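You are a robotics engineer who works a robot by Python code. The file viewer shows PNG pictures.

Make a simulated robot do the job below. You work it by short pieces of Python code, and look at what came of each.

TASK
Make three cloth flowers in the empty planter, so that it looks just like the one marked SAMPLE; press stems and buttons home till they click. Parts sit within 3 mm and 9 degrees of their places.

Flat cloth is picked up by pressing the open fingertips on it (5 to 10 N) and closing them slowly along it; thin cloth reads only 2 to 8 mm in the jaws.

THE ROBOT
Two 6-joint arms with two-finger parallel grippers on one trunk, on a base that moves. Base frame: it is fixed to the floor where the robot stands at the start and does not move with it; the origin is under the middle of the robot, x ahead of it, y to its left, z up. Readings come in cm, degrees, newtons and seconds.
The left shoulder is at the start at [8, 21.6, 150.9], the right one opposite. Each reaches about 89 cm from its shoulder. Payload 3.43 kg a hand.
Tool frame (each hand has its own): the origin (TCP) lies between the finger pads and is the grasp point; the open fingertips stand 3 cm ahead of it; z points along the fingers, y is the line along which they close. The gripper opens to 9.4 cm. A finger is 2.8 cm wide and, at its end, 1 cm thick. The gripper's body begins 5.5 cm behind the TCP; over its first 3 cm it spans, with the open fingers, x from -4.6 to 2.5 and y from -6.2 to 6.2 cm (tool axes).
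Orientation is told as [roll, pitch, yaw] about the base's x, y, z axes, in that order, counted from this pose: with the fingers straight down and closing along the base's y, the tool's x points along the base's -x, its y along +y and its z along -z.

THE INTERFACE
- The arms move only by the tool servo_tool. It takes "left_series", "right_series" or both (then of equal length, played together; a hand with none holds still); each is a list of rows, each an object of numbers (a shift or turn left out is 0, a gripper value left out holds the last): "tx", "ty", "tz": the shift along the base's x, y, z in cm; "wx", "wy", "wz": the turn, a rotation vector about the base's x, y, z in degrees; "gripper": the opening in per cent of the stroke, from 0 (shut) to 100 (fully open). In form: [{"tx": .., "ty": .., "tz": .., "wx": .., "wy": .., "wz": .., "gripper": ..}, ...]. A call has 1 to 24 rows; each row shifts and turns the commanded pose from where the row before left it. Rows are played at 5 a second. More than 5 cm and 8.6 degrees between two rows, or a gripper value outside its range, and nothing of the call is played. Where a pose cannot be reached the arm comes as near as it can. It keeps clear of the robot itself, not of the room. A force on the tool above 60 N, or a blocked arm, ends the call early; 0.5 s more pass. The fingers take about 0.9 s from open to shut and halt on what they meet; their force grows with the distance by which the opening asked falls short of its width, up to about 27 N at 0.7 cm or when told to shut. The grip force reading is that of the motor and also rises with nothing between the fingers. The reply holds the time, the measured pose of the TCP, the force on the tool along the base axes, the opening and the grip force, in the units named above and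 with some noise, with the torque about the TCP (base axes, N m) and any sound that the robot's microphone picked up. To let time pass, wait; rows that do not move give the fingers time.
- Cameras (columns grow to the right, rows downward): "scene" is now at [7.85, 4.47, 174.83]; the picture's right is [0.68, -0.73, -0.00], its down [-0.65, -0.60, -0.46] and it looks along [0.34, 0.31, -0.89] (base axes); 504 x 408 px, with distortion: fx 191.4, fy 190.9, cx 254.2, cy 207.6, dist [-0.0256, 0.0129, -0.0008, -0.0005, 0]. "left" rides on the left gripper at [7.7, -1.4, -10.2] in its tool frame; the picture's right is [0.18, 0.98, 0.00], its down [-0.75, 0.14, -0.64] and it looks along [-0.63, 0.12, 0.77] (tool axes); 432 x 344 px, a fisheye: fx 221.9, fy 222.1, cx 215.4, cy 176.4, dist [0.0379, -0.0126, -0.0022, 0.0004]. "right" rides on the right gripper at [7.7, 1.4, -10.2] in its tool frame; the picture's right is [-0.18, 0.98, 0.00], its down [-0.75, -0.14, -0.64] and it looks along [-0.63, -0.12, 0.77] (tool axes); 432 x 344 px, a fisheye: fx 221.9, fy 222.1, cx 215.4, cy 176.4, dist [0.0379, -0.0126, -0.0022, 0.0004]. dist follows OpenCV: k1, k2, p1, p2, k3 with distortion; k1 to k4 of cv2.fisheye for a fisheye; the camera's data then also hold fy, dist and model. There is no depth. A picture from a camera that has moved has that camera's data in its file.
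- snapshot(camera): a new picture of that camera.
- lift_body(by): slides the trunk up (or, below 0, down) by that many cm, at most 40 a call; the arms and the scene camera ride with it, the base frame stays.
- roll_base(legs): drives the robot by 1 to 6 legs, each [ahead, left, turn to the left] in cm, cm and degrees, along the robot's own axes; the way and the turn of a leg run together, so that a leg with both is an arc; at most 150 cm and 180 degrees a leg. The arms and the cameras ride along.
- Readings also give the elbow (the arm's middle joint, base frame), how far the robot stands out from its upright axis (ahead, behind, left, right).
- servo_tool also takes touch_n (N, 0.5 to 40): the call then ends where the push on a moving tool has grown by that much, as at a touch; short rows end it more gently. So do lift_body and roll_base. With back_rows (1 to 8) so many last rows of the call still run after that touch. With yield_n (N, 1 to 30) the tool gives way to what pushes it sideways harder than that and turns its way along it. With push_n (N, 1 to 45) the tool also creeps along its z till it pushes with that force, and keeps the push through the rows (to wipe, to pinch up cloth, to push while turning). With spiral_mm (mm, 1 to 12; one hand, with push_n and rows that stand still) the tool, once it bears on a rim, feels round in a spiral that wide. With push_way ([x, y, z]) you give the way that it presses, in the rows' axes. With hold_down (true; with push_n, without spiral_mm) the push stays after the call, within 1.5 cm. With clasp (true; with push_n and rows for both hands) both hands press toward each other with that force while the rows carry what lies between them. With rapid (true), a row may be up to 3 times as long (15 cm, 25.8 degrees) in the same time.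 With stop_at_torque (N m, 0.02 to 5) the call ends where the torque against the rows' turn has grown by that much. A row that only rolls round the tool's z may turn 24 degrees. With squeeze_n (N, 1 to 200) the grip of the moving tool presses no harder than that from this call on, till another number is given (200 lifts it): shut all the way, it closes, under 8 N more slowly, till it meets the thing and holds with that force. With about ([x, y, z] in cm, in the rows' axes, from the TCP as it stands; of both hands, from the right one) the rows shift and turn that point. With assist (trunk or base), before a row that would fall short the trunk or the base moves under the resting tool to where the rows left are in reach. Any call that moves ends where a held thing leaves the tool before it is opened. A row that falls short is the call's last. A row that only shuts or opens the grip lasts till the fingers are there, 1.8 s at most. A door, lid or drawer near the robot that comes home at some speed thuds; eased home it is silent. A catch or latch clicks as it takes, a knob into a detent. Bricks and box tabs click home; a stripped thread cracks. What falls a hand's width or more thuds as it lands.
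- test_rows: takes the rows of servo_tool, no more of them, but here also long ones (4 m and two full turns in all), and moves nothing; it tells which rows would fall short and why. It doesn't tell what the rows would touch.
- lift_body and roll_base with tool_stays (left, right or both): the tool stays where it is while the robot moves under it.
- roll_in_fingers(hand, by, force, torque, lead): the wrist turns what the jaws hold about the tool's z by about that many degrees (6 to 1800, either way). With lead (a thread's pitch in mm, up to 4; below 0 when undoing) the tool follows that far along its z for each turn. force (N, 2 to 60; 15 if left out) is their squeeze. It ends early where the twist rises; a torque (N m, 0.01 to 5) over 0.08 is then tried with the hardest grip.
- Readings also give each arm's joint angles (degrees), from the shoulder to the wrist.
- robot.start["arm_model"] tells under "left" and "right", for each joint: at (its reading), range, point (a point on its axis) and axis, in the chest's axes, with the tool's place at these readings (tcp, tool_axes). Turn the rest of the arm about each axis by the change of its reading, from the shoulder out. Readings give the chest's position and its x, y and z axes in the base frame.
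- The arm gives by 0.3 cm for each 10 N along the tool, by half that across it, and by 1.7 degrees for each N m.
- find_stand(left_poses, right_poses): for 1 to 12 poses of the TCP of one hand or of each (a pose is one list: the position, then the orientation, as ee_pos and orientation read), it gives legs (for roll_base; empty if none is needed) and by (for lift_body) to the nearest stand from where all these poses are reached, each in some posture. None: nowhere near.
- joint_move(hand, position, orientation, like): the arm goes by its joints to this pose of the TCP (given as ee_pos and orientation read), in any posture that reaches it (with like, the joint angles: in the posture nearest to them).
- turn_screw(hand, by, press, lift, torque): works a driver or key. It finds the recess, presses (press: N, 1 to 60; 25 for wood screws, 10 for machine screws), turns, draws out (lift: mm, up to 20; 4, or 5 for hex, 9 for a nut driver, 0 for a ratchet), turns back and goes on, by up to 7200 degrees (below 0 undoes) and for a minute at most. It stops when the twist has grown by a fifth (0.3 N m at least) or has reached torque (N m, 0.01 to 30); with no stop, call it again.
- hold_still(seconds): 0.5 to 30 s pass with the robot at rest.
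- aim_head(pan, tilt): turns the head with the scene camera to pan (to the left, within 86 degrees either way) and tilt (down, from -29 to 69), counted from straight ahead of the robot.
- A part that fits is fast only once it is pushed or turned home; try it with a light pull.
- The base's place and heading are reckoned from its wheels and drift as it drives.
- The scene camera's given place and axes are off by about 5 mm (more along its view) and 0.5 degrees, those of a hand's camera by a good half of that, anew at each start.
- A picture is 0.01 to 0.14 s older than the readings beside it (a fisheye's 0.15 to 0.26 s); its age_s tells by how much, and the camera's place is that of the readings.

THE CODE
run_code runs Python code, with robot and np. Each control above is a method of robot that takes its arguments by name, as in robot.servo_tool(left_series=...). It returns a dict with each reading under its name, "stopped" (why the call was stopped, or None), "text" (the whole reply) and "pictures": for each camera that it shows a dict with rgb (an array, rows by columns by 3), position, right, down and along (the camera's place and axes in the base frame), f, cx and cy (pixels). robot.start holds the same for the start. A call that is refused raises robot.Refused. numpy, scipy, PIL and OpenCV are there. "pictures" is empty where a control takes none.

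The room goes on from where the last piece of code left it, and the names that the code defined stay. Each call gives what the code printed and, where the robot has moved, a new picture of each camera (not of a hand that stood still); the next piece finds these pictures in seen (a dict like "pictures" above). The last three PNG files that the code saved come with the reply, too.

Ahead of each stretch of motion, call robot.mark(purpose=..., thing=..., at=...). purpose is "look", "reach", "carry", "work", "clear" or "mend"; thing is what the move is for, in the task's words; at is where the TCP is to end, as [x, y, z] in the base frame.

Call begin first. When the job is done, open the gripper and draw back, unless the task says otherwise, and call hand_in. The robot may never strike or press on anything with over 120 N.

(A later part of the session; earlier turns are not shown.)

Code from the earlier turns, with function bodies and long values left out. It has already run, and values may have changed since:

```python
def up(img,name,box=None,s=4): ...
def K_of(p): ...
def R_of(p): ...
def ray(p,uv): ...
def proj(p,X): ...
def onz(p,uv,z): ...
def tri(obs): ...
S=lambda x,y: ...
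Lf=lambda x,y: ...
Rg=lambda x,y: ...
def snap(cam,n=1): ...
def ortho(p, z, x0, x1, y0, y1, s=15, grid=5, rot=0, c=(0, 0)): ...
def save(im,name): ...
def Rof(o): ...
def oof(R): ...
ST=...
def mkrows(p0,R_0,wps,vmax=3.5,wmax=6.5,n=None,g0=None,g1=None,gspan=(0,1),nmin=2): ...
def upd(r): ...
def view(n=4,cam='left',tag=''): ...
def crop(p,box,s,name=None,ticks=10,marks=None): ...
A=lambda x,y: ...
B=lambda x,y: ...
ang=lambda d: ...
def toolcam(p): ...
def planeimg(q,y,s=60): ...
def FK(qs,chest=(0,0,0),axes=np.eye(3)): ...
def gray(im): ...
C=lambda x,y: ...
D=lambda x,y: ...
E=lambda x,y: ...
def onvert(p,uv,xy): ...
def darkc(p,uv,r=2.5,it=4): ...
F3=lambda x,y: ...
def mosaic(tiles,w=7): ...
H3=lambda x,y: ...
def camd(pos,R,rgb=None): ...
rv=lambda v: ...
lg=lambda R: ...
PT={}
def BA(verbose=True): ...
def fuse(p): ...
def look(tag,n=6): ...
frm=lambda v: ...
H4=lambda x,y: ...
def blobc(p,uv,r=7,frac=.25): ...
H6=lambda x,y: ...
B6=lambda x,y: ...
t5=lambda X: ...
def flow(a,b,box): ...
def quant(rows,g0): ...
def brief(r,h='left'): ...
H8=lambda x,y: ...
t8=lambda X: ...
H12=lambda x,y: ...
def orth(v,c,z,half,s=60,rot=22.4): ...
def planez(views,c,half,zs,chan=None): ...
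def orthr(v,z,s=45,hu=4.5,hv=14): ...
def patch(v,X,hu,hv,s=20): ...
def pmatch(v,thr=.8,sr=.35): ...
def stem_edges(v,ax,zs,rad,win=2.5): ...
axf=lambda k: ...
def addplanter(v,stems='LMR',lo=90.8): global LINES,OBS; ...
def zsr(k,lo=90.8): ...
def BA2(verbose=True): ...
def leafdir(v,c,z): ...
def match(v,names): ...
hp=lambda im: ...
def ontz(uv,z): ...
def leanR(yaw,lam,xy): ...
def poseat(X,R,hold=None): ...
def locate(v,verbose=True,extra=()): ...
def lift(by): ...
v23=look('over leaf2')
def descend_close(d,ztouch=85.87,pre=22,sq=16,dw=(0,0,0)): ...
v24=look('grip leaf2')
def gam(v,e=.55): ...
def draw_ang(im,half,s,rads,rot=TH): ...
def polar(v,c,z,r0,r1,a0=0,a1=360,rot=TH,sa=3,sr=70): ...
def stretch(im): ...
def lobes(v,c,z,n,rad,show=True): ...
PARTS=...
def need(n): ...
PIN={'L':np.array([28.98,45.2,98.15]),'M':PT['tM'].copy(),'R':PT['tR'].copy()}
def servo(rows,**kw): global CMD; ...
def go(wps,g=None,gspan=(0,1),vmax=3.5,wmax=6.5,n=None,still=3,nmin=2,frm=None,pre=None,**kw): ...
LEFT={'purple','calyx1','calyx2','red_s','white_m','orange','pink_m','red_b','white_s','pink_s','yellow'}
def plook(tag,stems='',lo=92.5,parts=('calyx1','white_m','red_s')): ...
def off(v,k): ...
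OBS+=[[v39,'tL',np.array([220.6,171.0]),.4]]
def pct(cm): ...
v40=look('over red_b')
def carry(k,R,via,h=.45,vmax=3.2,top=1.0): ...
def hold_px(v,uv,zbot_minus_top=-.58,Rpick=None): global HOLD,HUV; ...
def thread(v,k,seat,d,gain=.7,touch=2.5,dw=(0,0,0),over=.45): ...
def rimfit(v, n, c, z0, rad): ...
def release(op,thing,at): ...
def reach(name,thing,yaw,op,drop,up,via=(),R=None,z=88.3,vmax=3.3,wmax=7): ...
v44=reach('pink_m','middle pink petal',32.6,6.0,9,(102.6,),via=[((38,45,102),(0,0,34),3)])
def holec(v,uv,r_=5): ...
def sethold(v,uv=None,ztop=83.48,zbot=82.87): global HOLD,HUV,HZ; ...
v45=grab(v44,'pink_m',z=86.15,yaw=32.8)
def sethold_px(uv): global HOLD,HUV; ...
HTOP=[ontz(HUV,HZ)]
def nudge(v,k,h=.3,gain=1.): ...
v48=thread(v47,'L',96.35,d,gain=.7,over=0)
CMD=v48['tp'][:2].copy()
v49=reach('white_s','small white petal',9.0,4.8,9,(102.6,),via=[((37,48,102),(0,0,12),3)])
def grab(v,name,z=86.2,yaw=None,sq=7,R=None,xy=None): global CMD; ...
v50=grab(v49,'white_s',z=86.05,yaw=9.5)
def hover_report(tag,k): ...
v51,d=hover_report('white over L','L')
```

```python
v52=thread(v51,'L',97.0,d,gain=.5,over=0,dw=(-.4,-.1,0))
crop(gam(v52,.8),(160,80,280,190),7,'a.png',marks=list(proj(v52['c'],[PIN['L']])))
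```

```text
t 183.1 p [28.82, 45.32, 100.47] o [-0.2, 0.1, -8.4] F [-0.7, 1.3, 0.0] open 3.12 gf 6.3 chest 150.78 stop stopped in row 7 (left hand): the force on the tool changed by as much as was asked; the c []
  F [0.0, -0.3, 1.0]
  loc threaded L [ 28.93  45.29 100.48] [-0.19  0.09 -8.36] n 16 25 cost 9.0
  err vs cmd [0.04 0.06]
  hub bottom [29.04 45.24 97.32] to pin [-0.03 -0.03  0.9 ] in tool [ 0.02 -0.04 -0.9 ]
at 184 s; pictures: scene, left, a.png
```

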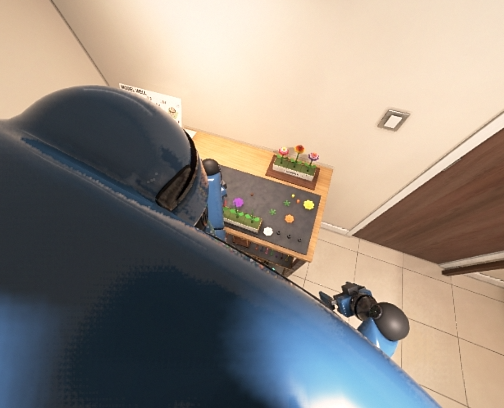

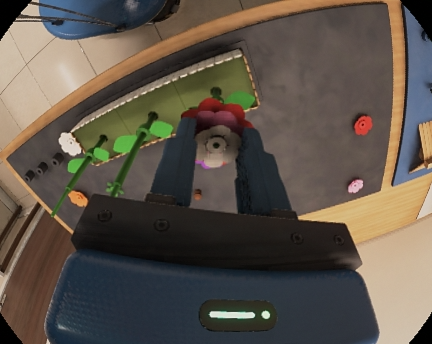

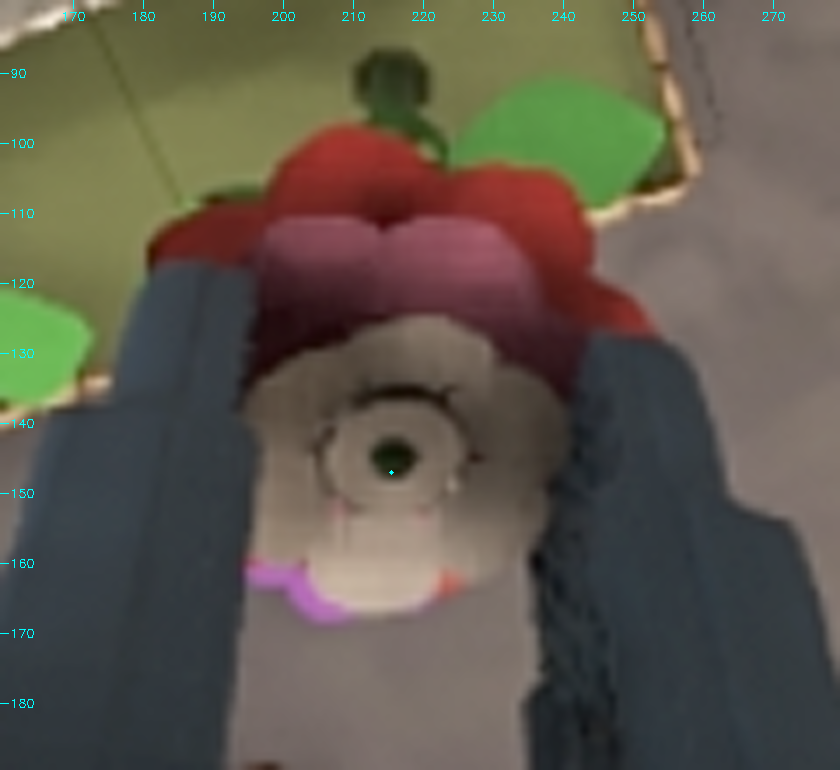

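```python
def circ(c,z,r_,n=40): a=np.linspace(0,2*np.pi,n); return np.stack([c[0]+r_*np.cos(a),c[1]+r_*np.sin(a),np.full(n,z)],1)
def tips(c,z,r_,m,ph): a=np.radians(ph+np.arange(m)*360/m); return np.stack([c[0]+r_*np.cos(a),c[1]+r_*np.sin(a),np.full(m,z)],1)
c=PIN['L']
im1=crop(gam(v51,.8),(175,80,260,170),9,marks=list(proj(v51['c'],np.r_[circ(c,96.6,.74),tips(c,97.1,2.33,7,2.6),tips(c,96.5,2.9,8,11.6)])))
im2=crop(gam(v44,.8),(175,80,260,170),9,marks=list(proj(v44['c'],np.r_[circ(PT['pink_m'],83.43,.74),tips(PT['pink_m'],83.93,2.33,7,19.8)])))
save(np.hstack([im1,im2]),'a.png')
im1=crop(gam(v48,.8),(170,80,260,175),8,marks=list(proj(v48['c'],tips(c,96.5,2.9,8,11.6))))
im2=crop(gam(v40,.8),(170,80,260,175),8,marks=list(proj(v40['c'],np.r_[circ(PT['red_b'],83.43,.74),tips(PT['red_b'],84.03,2.9,8,14.5)])))
save(np.hstack([im1,im2]),'b.png')
```

```text
at 184 s; pictures: a.png, b.png
```

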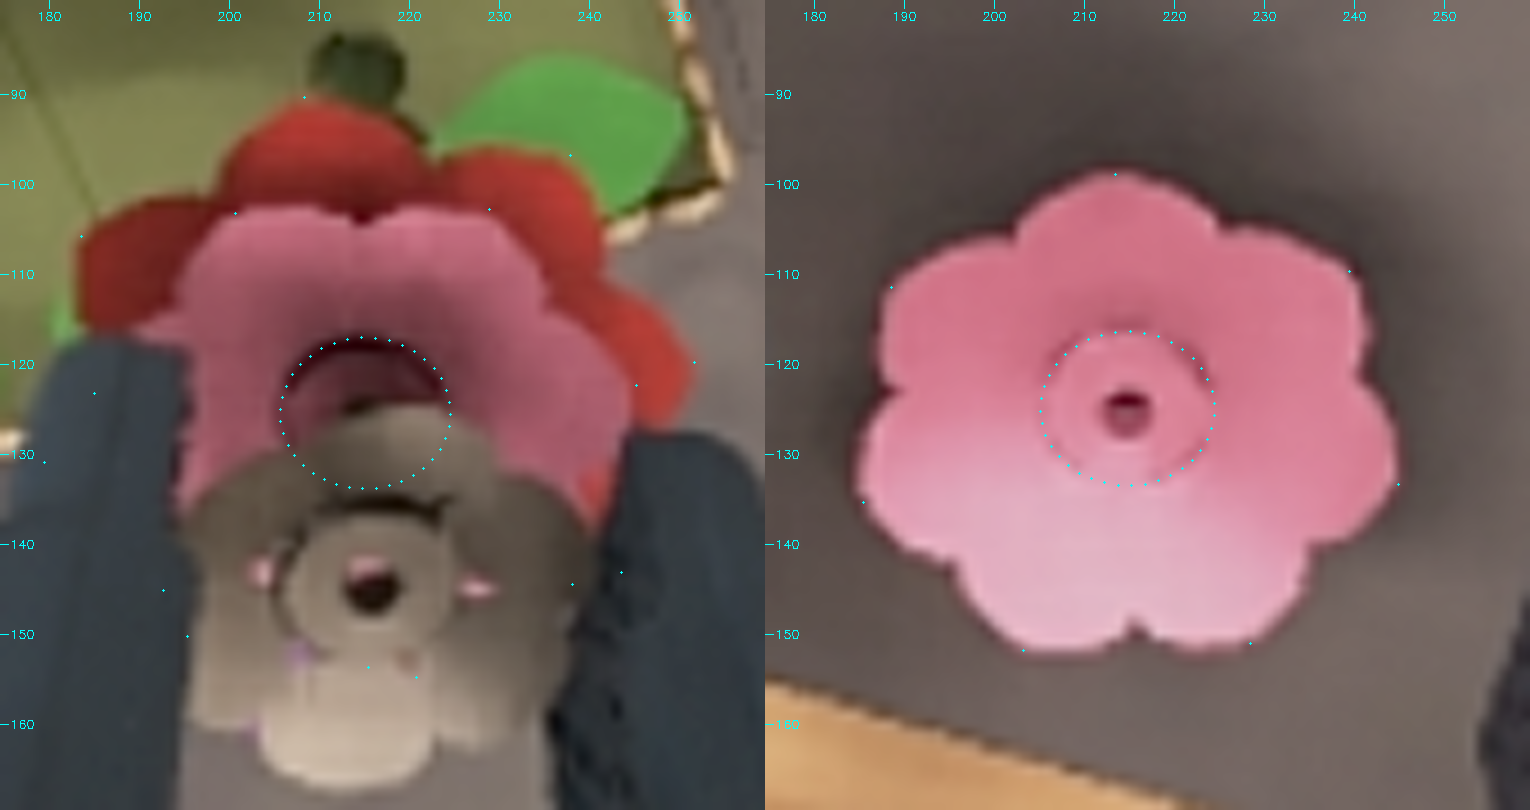

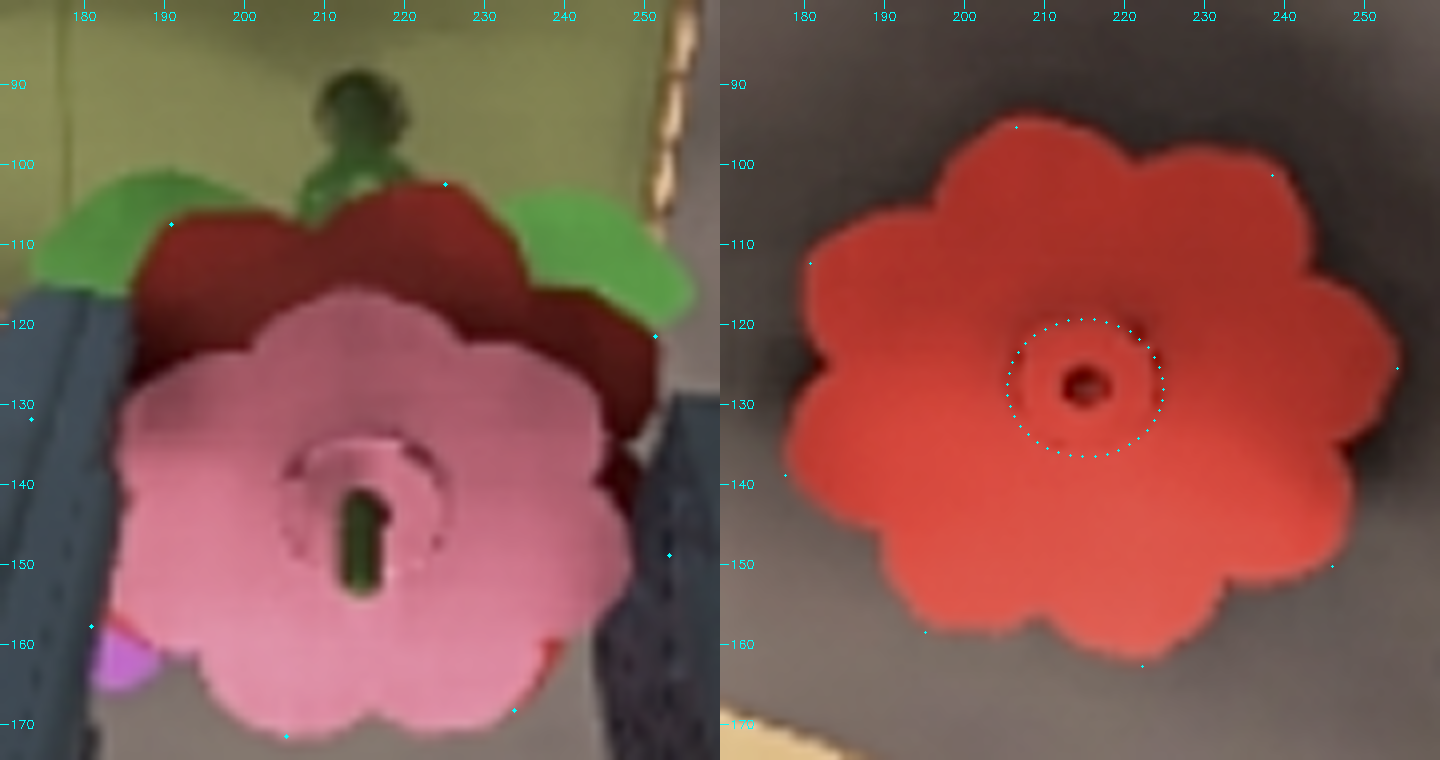

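```python
CMD=v52['tp'][:2].copy()
robot.mark(purpose='clear',thing='small white petal',at=[31.5,46,102.8])
r=servo([dict(tz=.1),dict(gripper=pct(4.0)),dict(tx=0)])
r=go([((29.2,45.35,102.6),(0,0,-8),1),((32,46.3,103),(0,0,-2))],frm=(np.r_[CMD,ST['left']['p'][2]],ST['left']['o']),vmax=1.6)
v53=plook('L stack','MR')
crop(gam(v53,.8),(160,50,280,170),8,'a.png',marks=list(proj(v53['c'],np.r_[[PIN['L']],circ(PIN['L'],97.45,.72),tips(PIN['L'],97.65,1.72,6,51.3)])))
save(mosaic([crop(gam(v,.8),(u-18,w-18,u+18,w+18),12,ticks=0) for v,u,w in [(v23,113,55),(v24,97,58),(v23,362,163),(v45,332,38),(v50,77,42),(v44,14,50)]],3),'b.png')
```

```text
t 184.5 p [28.82, 45.22, 100.55] o [-0.2, 0.1, -8.4] F [0.5, -0.2, -0.8] open 3.99 gf 0.0 chest 150.78 stop  []
t 186.2 p [31.99, 46.21, 103.0] o [0.2, 0.0, -2.0] F [1.0, -0.1, 0.2] open 3.99 gf 0.2 chest 150.78 stop  []
  loc L stack [ 32.01  46.24 103.04] [ 0.3  -0.04 -1.96] n 15 33 cost 14.1
  err vs cmd [ 0.01 -0.06]
at 186 s; pictures: scene, left, a.png, b.png
```

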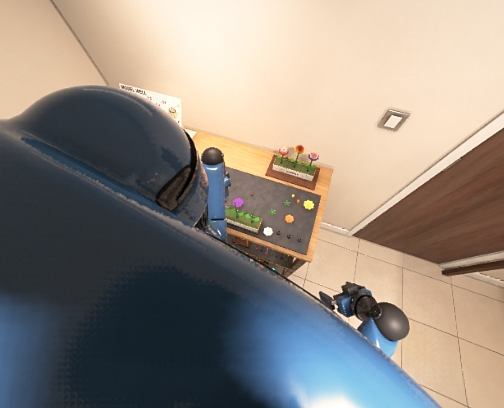

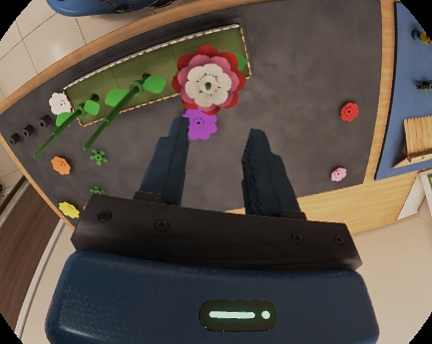

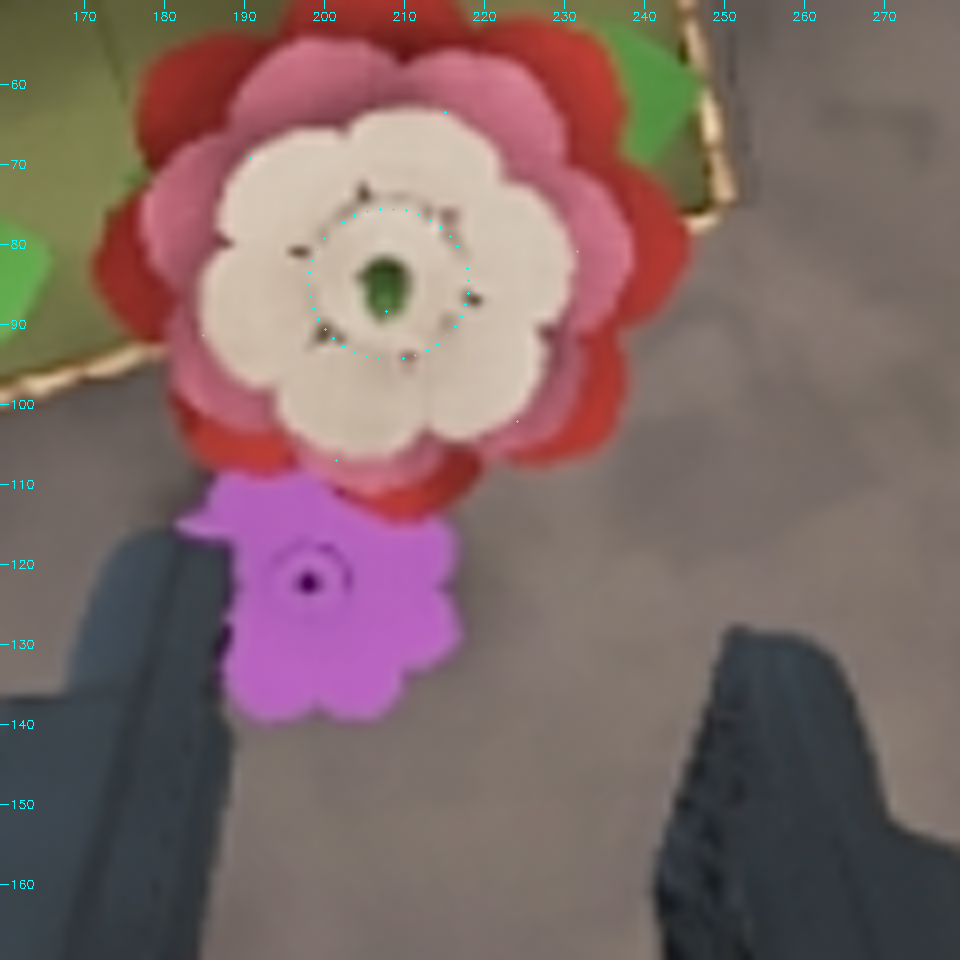

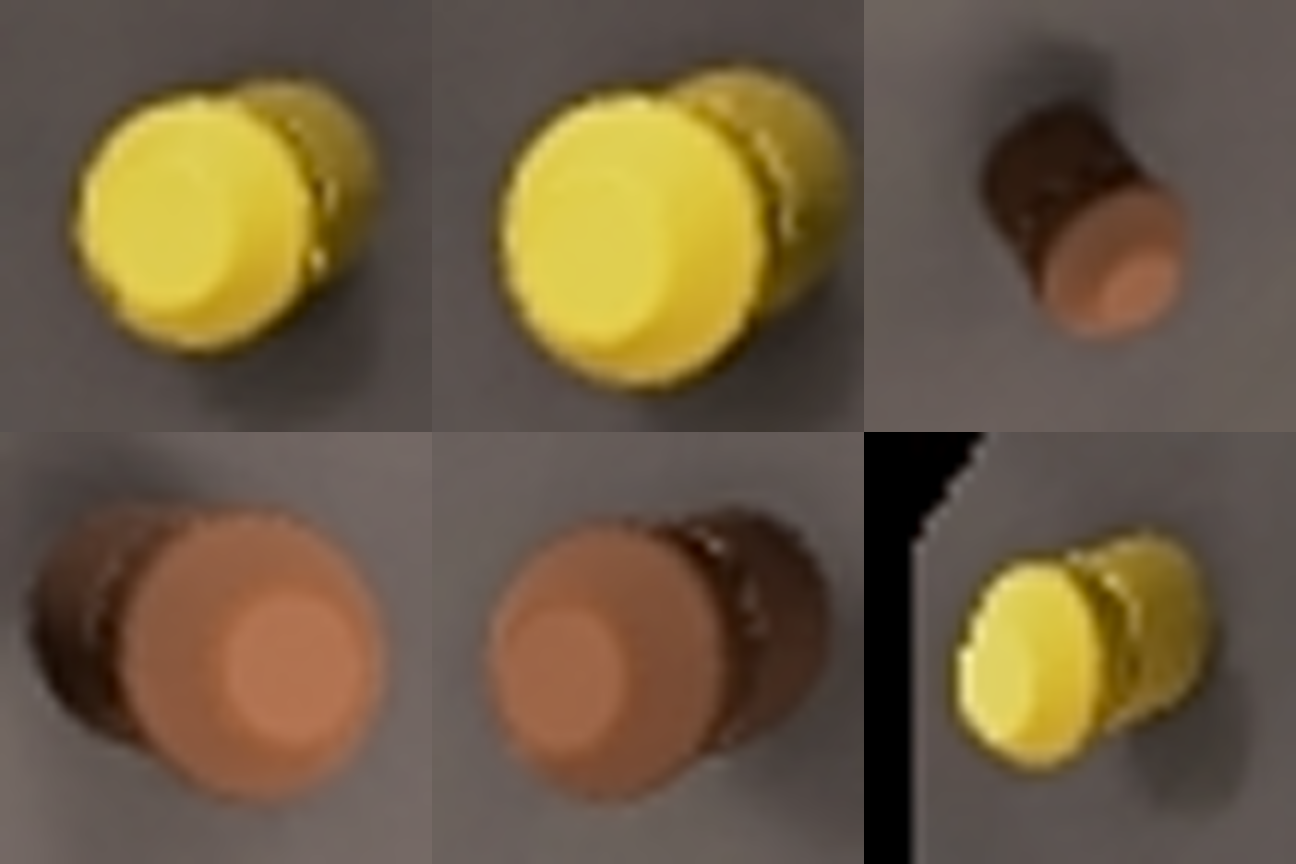

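```python
BT={}
for n,top,cap in [('bbtn',[(v45,(338.2,39.1)),(v50,(69.4,43.8)),(v23,(366.4,168.7))],[(v45,(334.5,38.3)),(v50,(73.0,42.6)),(v23,(364.4,166.4))]),('ybtn',[(v23,(108.3,55.7)),(v24,(91.9,60.8)),(v44,(6.5,51.5))],[(v23,(110.8,55.0)),(v24,(95.5,59.4)),(v44,(9.4,50.8))])]:
    print(n,tri([(v['c'],u) for v,u in top]),tri([(v['c'],u) for v,u in cap]),PT[n])
OBS+=[[v53,'tL',np.array([207.6,87.8]),.4]]
print('tipL',tri([(o[0]['c'],o[2]) for o in OBS if o[1]=='tL']))
CMD=v53['tp'][:2].copy()
v54=reach('ybtn','yellow button',5.0,3.0,9,None,via=[((41,43,102),(0,0,0),4)],z=88.8)
```

```text
bbtn (array([47.98, 42.81, 84.39]), [0.02, 0.04, 0.02]) (array([48.  , 42.81, 84.  ]), [0.02, 0.05, 0.03]) [47.99 42.78 83.89]
ybtn (array([62.95, 25.54, 84.42]), [0.02, 0.07, 0.05]) (array([62.94, 25.57, 84.08]), [0.02, 0.1, 0.09]) [62.83 25.53 84.07]
tipL (array([29.02, 45.23, 98.14]), [0.02, 0.05, 0.04, 0.04])
t 189.9 p [62.68, 25.75, 97.66] o [-0.2, -0.2, 5.1] F [0.2, 0.6, 1.1] open 3.12 gf 0.1 chest 150.78 stop  []
t 191.8 p [62.69, 25.7, 88.79] o [-0.2, -0.2, 5.1] F [-1.1, 0.0, -0.3] open 3.12 gf 0.0 chest 141.88 stop  []
over ybtn tool [62.8  25.65 88.75] [-0.17 -0.21  5.14]
yellow [-0.2  1.1]; calyx2 [0.5 1.3]; 
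  loc over ybtn [62.74 25.62 88.67] [-0.16 -0.2   5.16] n 2 0 cost 4.5
  err [-0.08  0.08]
at 192 s; pictures: scene, right, left, a.png
```

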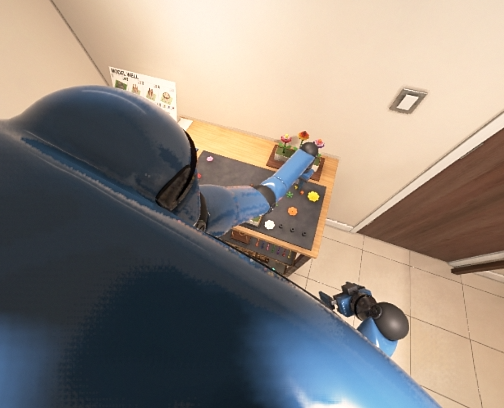

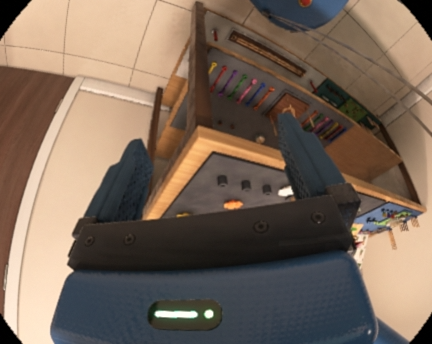

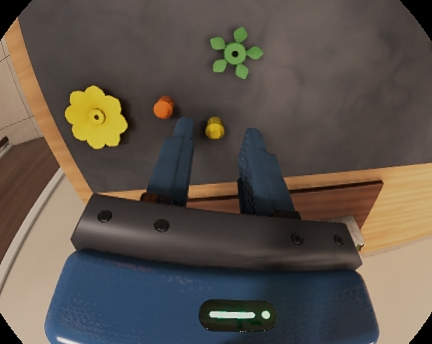

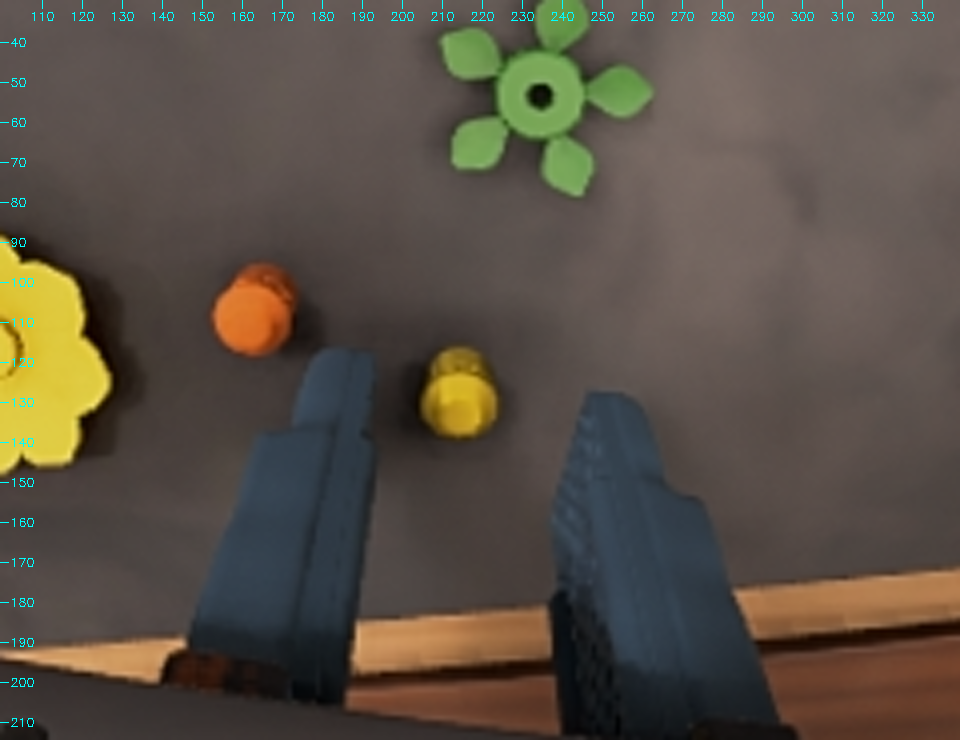

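```python
xy=onz(v54['c'],(214.3,130.3),84.03); print(xy, 'orange btn',onz(v54['c'],(162.6,109.5),84.03))
PT['obtn']=onz(v54['c'],(162.6,109.5),84.03)
v55=grab(v54,'ybtn',z=86.35,yaw=5.0,sq=20,xy=xy)
crop(gam(v55,.8),(195,120,240,170),18,'a.png',ticks=5)
```

```text
[62.92 25.48 84.03] orange btn [62.2  21.39 84.03]
  move [ 0.17 -0.13 -2.32] [ 0.14  0.21 -0.16]
t 193.6 p [62.74, 25.46, 86.24] o [-0.1, 0.0, 4.9] F [-0.6, 0.7, 0.6] open 3.12 gf 0.1 chest 141.88 stop  []
t 195.2 p [62.79, 25.47, 86.24] o [-0.1, 0.0, 4.9] F [0.1, 0.1, 0.3] open 1.29 gf 16.5 chest 141.88 stop  []
grip ybtn tool [62.81 25.47 86.28] [-0.04  0.04  4.86]
yellow [-0.2 -0.1]; calyx2 [ 0.5 -0.1]; 
  loc grip ybtn [62.84 25.46 86.25] [-0.04  0.04  4.88] n 2 0 cost 2.8
at 195 s; pictures: scene, left, a.png
```

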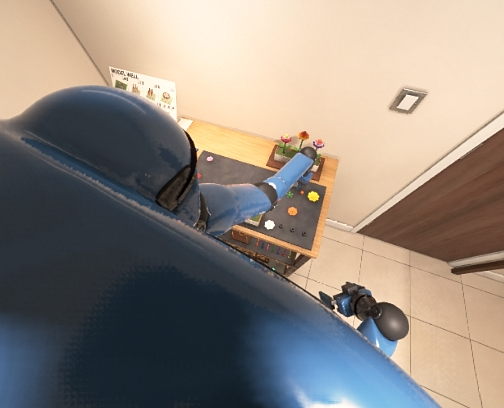

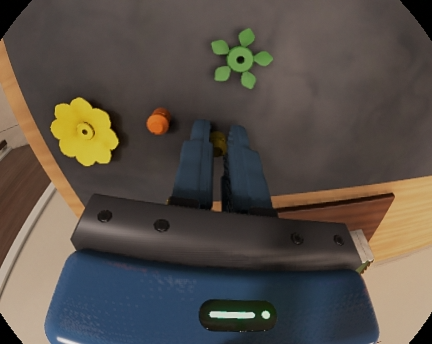

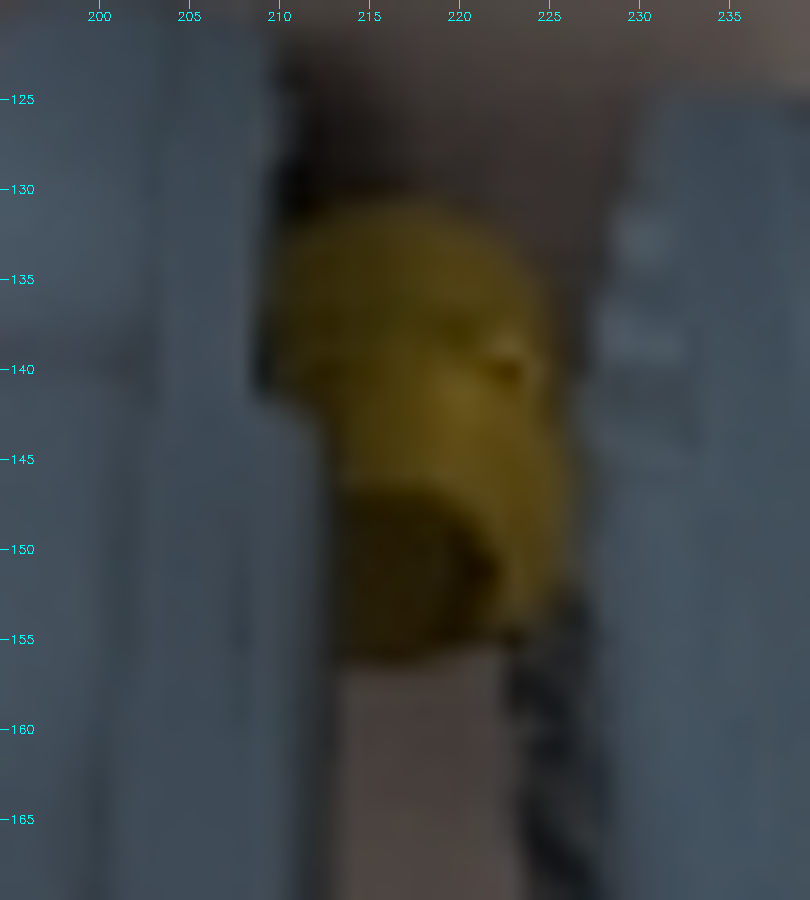

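```python
HZ=v55['tp'][2]-84.4; HUV=np.array([216.6,151.3]); top=ontz(HUV,HZ); print('top',top,'bottom edge',ontz((216.5,130.8),v55['tp'][2]-82.7))
HOLD=np.array([top[0],top[1],v55['tp'][2]-82.7]); print(HOLD)
PIN['L']=np.array([29.02,45.22,98.18])
robot.mark(purpose='carry',thing='yellow button',at=[29,45.2,101])
r=lift(9)
r=carry('L',Rof((0,0,15)),[((38,46,103),(0,0,13),3)],top=.6,h=.4)
v56=plook('ybtn over L','MR'); d=off(v56,'L')
save(np.hstack([crop(gam(v56,.8),(175,80,260,170),9,marks=list(proj(v56['c'],[PIN['L'],np.r_[PIN['L'][:2],97.45],PT['hL']]))+[HUV]),crop(gam(v56,.6),(195,115,240,160),18,ticks=5)]),'a.png')
```

```text
top [-0.16  0.03  1.85] bottom edge [ 0.43 -0.08  3.55]
[-0.16  0.03  3.55]
t 196.8 p [62.82, 25.44, 95.28] o [-0.1, 0.0, 4.9] F [-0.3, 0.1, 0.1] open 1.29 gf 16.6 chest 150.72 stop  []
t 200.7 p [28.76, 45.2, 102.31] o [0.2, -0.1, 14.8] F [0.4, -0.3, -0.8] open 1.29 gf 15.9 chest 150.72 stop  []
  loc ybtn over L [ 28.82  45.12 102.27] [ 0.23 -0.09 14.96] n 15 31 cost 9.4
  err vs cmd [-0.05 -0.03]
  hub bottom [28.97 45.21 98.72] to pin [ 0.05  0.01 -0.54] in tool [-0.05 -0.    0.54]
at 201 s; pictures: scene, right, left, a.png
```

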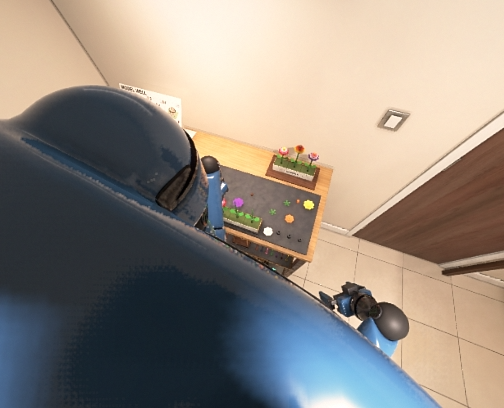

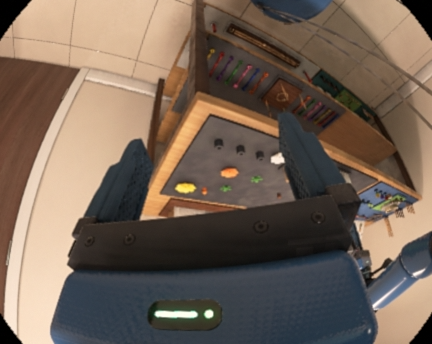

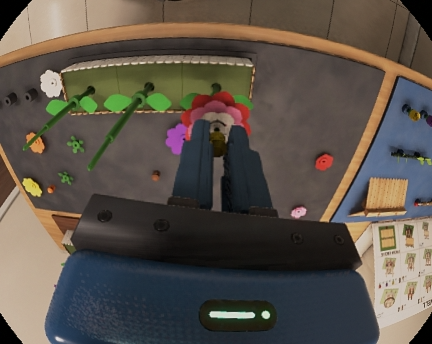

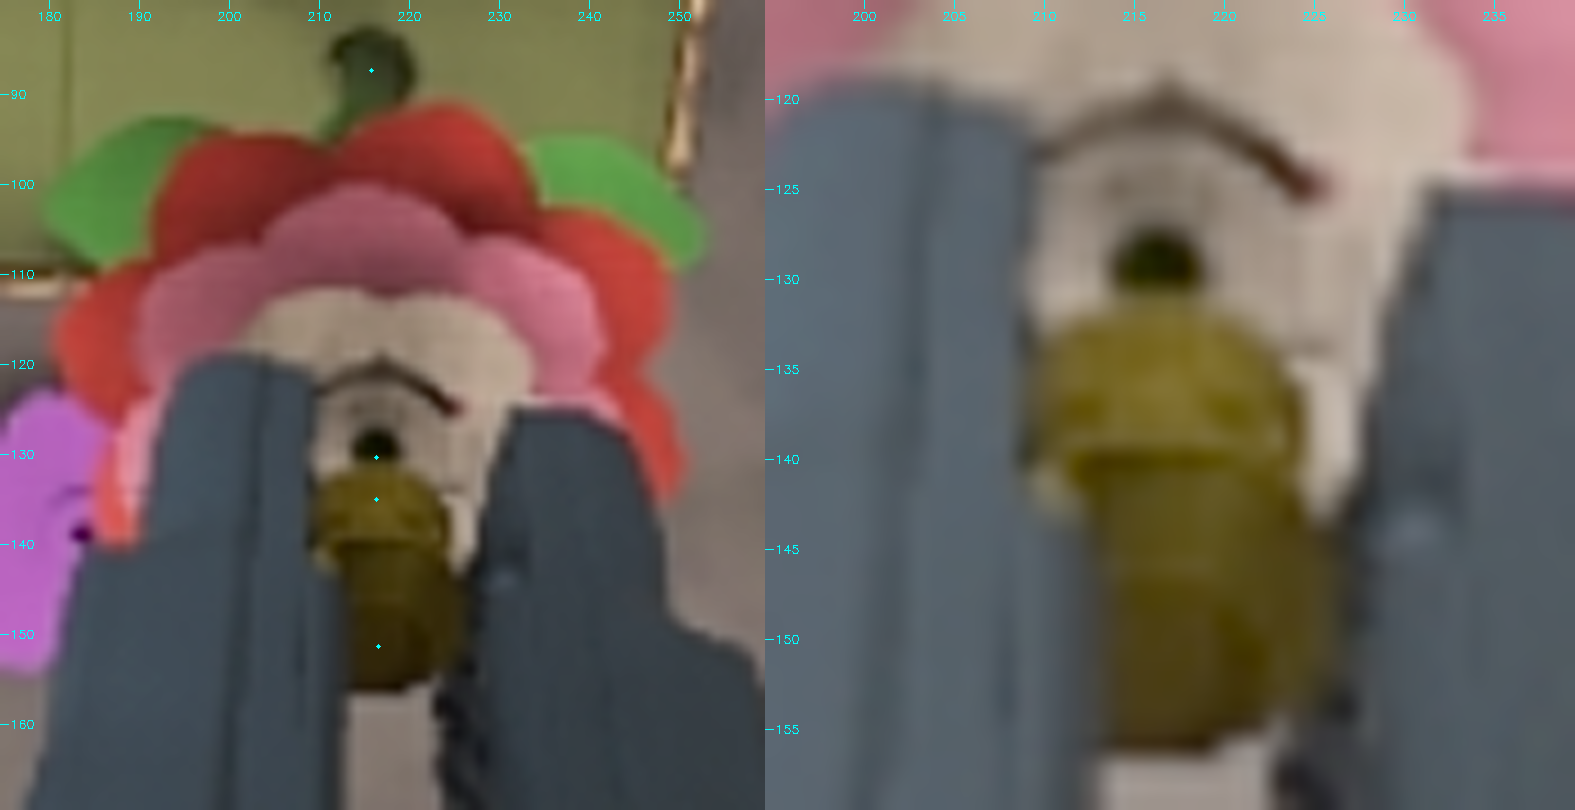

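```python
robot.mark(purpose='work',thing='yellow button',at=[28.87,45.13,101])
r=servo([dict(tx=.03,ty=.01,tz=-.2)]+[dict(tz=-.2)]*7,touch_n=7)
r=upd(robot.hold_still(seconds=.5)); brief(r)
v57=plook('ybtn pressed','MR'); d=off(v57,'L')
save(np.hstack([crop(gam(v57,.8),(175,80,260,170),9),crop(gam(v57,.6),(195,115,240,160),18,ticks=5)]),'a.png')
```

```text
t 203.1 p [28.8, 45.18, 100.92] o [0.2, -0.2, 14.8] F [0.0, 0.7, 0.5] open 1.29 gf 16.5 chest 150.72 stop stopped in row 8 (left hand): the force on the tool changed by as much as was asked; the c ['heard: snap']
t 203.6 p [28.81, 45.19, 100.92] o [0.2, -0.1, 14.8] F [-1.5, 0.5, 0.6] open 1.29 gf 16.1 chest 150.72 stop  []
  loc ybtn pressed [ 28.82  45.15 101.01] [ 0.21 -0.07 15.01] n 13 32 cost 11.0
  err vs cmd [-0.09 -0.  ]
  hub bottom [28.96 45.24 97.46] to pin [ 0.06 -0.02  0.72] in tool [-0.05 -0.03 -0.72]
at 204 s; pictures: scene, left, a.png
```

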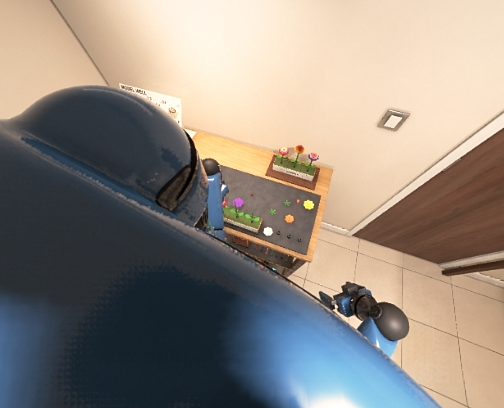

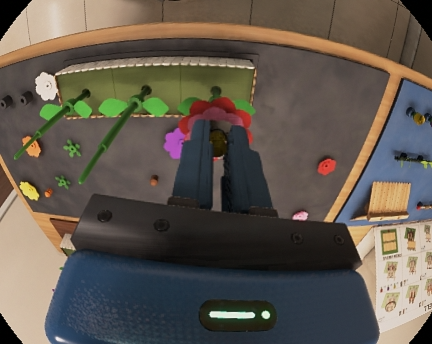

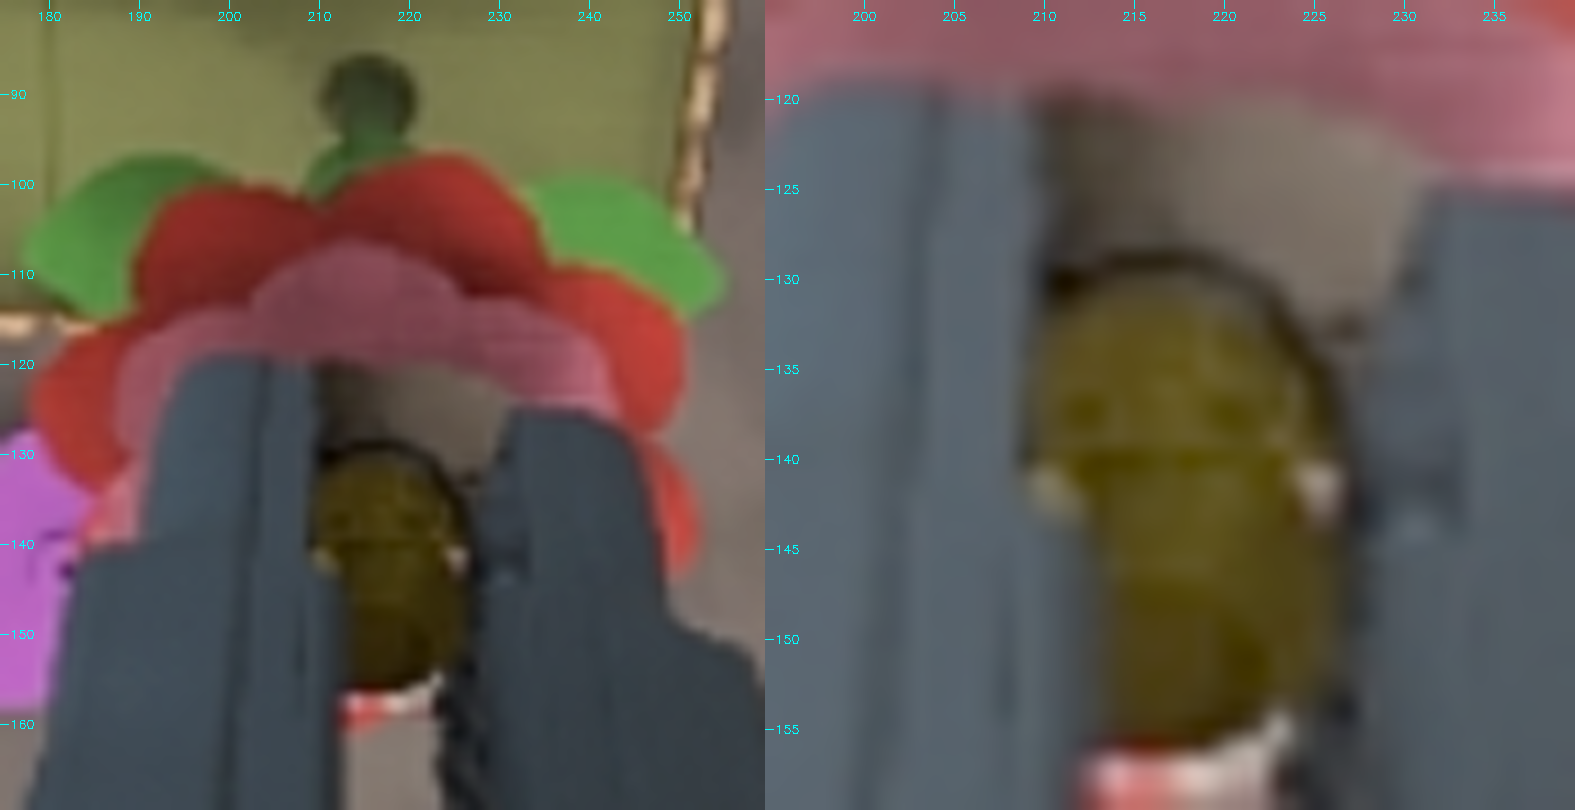

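```python
r=servo([dict(tz=.05)]*3+[dict(tx=0)]*3)
v58=plook('ybtn pull','MR'); d=off(v58,'L'); print(flow(v57,v58,(180,95,250,118)),flow(v57,v58,(210,128,226,158)))
```

```text
t 204.8 p [28.81, 45.2, 100.92] o [0.2, -0.1, 14.9] F [-0.1, -1.0, -1.7] open 1.29 gf 16.1 chest 150.72 stop  []
  loc ybtn pull [ 28.82  45.16 101.  ] [ 0.19 -0.06 15.02] n 14 33 cost 10.1
  err vs cmd [-0.09  0.01]
  hub bottom [28.96 45.25 97.45] to pin [ 0.06 -0.03  0.73] in tool [-0.05 -0.04 -0.73]
(array([-0.09, -0.03], dtype=float32), 0.999) (array([-0.03, -0.02], dtype=float32), 0.999)
at 205 s; pictures: scene
```

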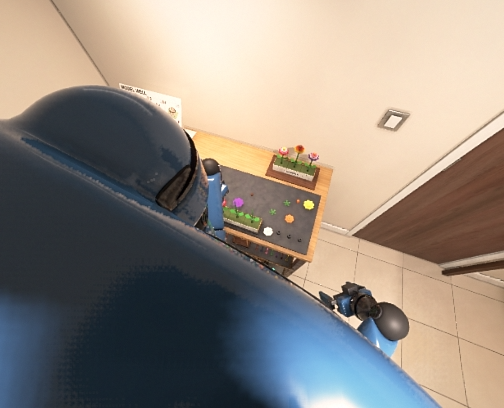

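```python
def sethold(v,uv=None,ztop=83.47,zbot=82.7):
    global HOLD,HUV,HZ
    if uv is None: uv=darkc(v,proj(v['c'],v['tp']+v['tR']@np.array([0,0,v['tp'][2]-ztop]))[0],6.5); uv=holec(v,uv)
    HUV=np.array(uv,float); X=onz(v['c'],HUV,ztop); h=v['tR'].T@(X-v['tp']); HZ=h[2]; HTOP[0]=h
    HOLD=h+v['tR'].T@np.array([0,0,zbot-ztop]); print('  hole px',HUV,'bottom',HOLD)
SHR={'L':94.45,'R':96.67,'M':98.95}
CMD=v58['tp'][:2].copy()
release(2.5,'yellow button',[28.8,45.15,103])
RP=lambda yaw,lam:Rof((0,-lam,yaw))
v59=reach('calyx1','calyx',10.6,4.7,0,(103.1,),via=[((39,46.5,102),(0,-1,14),4),((46.5,31,94),(0,-3,11),3)],R=RP(10.6,3.5))
```

```text
t 205.8 p [28.74, 45.2, 101.05] o [0.2, -0.1, 14.9] F [0.1, 0.2, -0.4] open 2.5 gf 0.1 chest 150.73 stop  []
t 209.3 p [47.62, 27.28, 88.26] o [0.1, -3.3, 10.9] F [-0.4, 0.3, -1.0] open 4.69 gf 0.0 chest 150.72 stop  []
over calyx1 tool [47.67 27.23 88.28] [ 0.13 -3.35 10.89]
orange [-0.   0.4]; purple [-0.1  0. ]; calyx1 [-0.3  0.5]; 
  loc over calyx1 [47.64 27.24 88.28] [ 0.14 -3.34 10.88] n 3 0 cost 2.5
  err [ 0.02 -0.12]
  lobes (5, np.float64(61.14212609602576)) 64.5564736967252
at 209 s; pictures: scene, left, a.png
```

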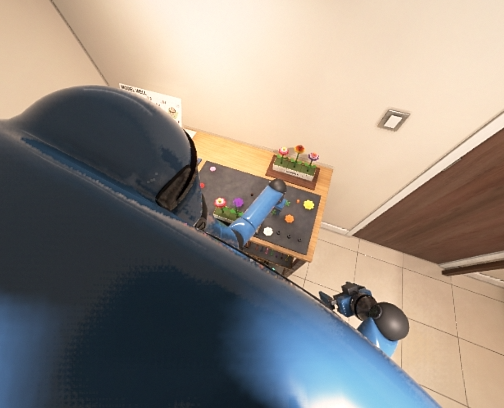

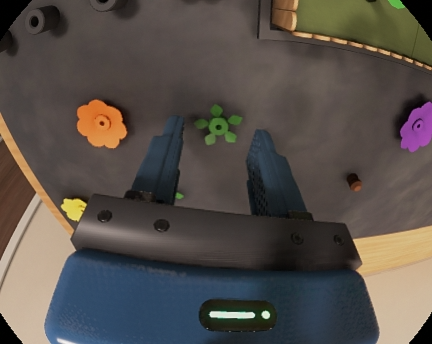

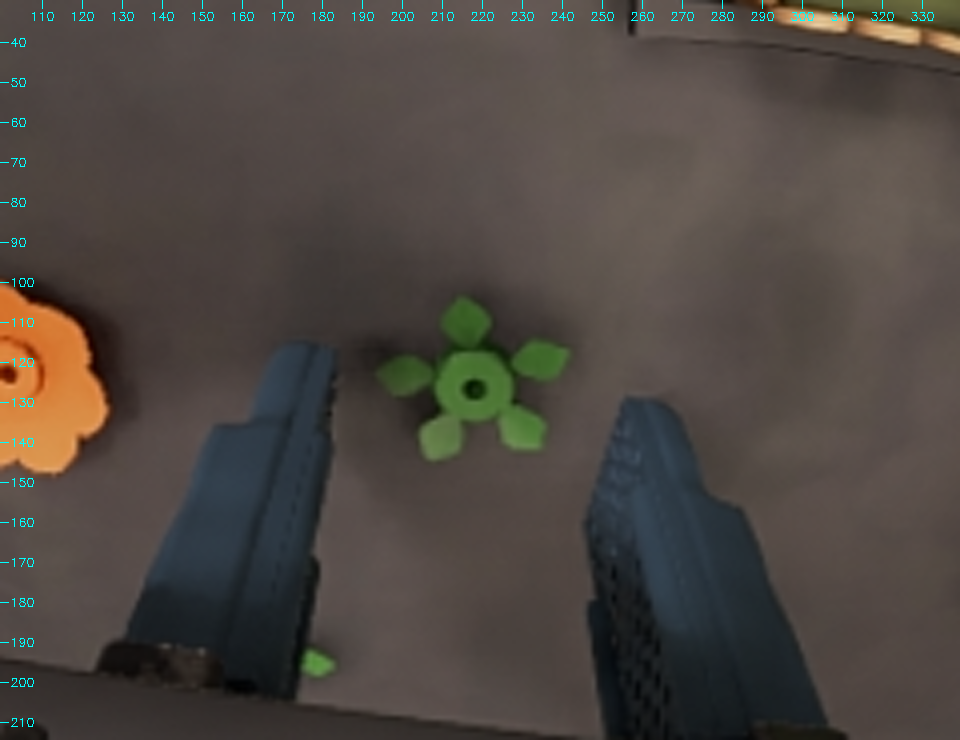

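```python
R=RP(10.6,3.5); xy=onz(v59['c'],holec(v59,(218,126.8),4.6),83.47)-.15*R[:,1]
v60=grab(v59,'calyx1',z=86.1,R=R,xy=xy)
```

```text
move [ 0.02 -0.02 -2.18] [-0.11 -0.18 -0.29]
t 210.6 p [47.69, 27.43, 86.14] o [-0.3, -3.5, 10.4] F [-0.9, 0.7, 0.0] open 4.69 gf 0.0 chest 150.72 stop  []
t 212.5 p [47.69, 27.49, 86.24] o [-0.3, -3.5, 10.4] F [0.4, -1.0, 0.5] open 3.47 gf 6.2 chest 150.72 stop  []
grip calyx1 tool [47.77 27.43 86.19] [-0.26 -3.5  10.4 ]
orange [0.9 0.3]; 
  loc grip calyx1 [47.75 27.36 86.21] [-0.26 -3.5  10.4 ] n 1 0 cost 2.7
  hole px [218.49 140.73] bottom [0.18 0.12 3.5 ]
at 213 s; pictures: scene, left, a.png
```

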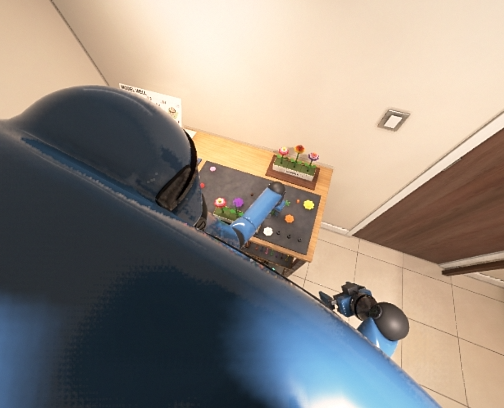

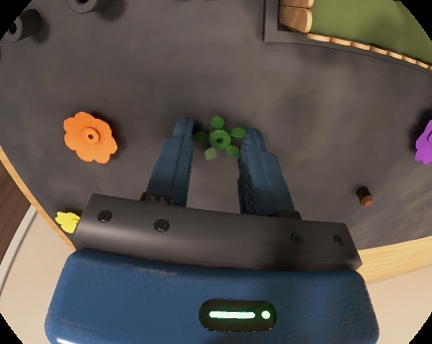

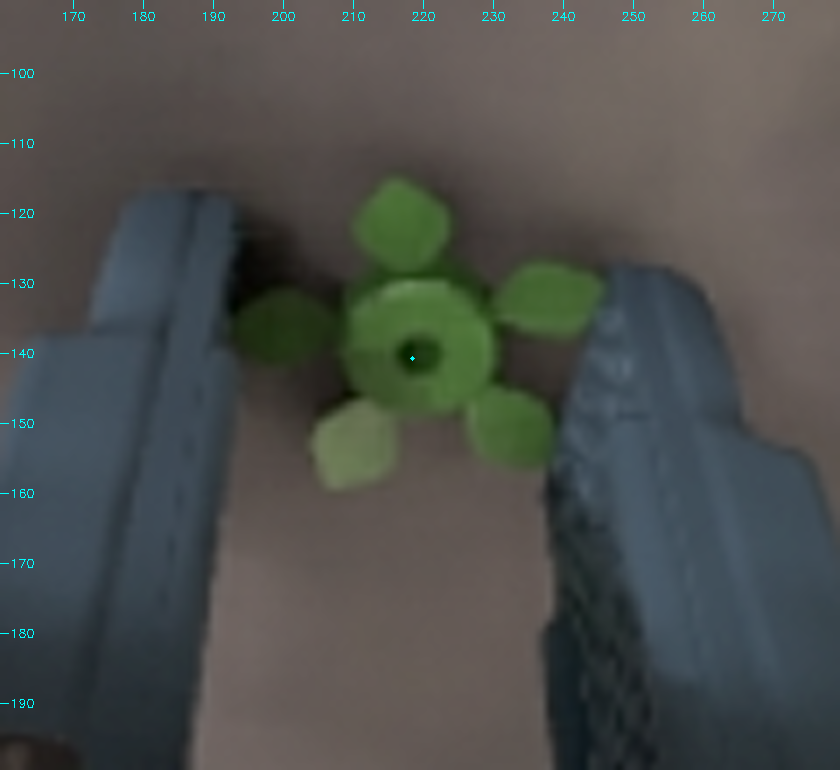

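```python
sethold(v60,(219.3,140.4))
PIN['R']=np.array([35.06,30.41,100.4]); PIN['M']=np.array([32.04,37.84,102.68])
robot.mark(purpose='carry',thing='calyx',at=[35,30.3,100.2])
r=carry('R',RP(22.3,3.5),[((47.3,27.5,92),(0,-3.5,11),3),((40.5,29,104.8),(0,-3.5,19),2.5)],top=.5)
v61,d=hover_report('calyx over R','R')
```

```text
hole px [219.3 140.4] bottom [0.22 0.17 3.5 ]
t 215.4 p [35.18, 30.26, 104.35] o [0.3, -3.6, 22.1] F [-0.8, 1.1, -0.8] open 3.47 gf 5.5 chest 150.72 stop  []
  loc calyx over R [ 35.14  30.31 104.36] [ 0.26 -3.62 22.21] n 23 19 cost 11.8
  err vs cmd [0.02 0.06]
  hole now [219.46 140.36] was [219.3 140.4]
  hub bottom [ 35.08  30.48 100.85] to pin [-0.02 -0.07 -0.45] in tool [ 0.07 -0.06  0.45]
at 215 s; pictures: scene, left, a.png
```

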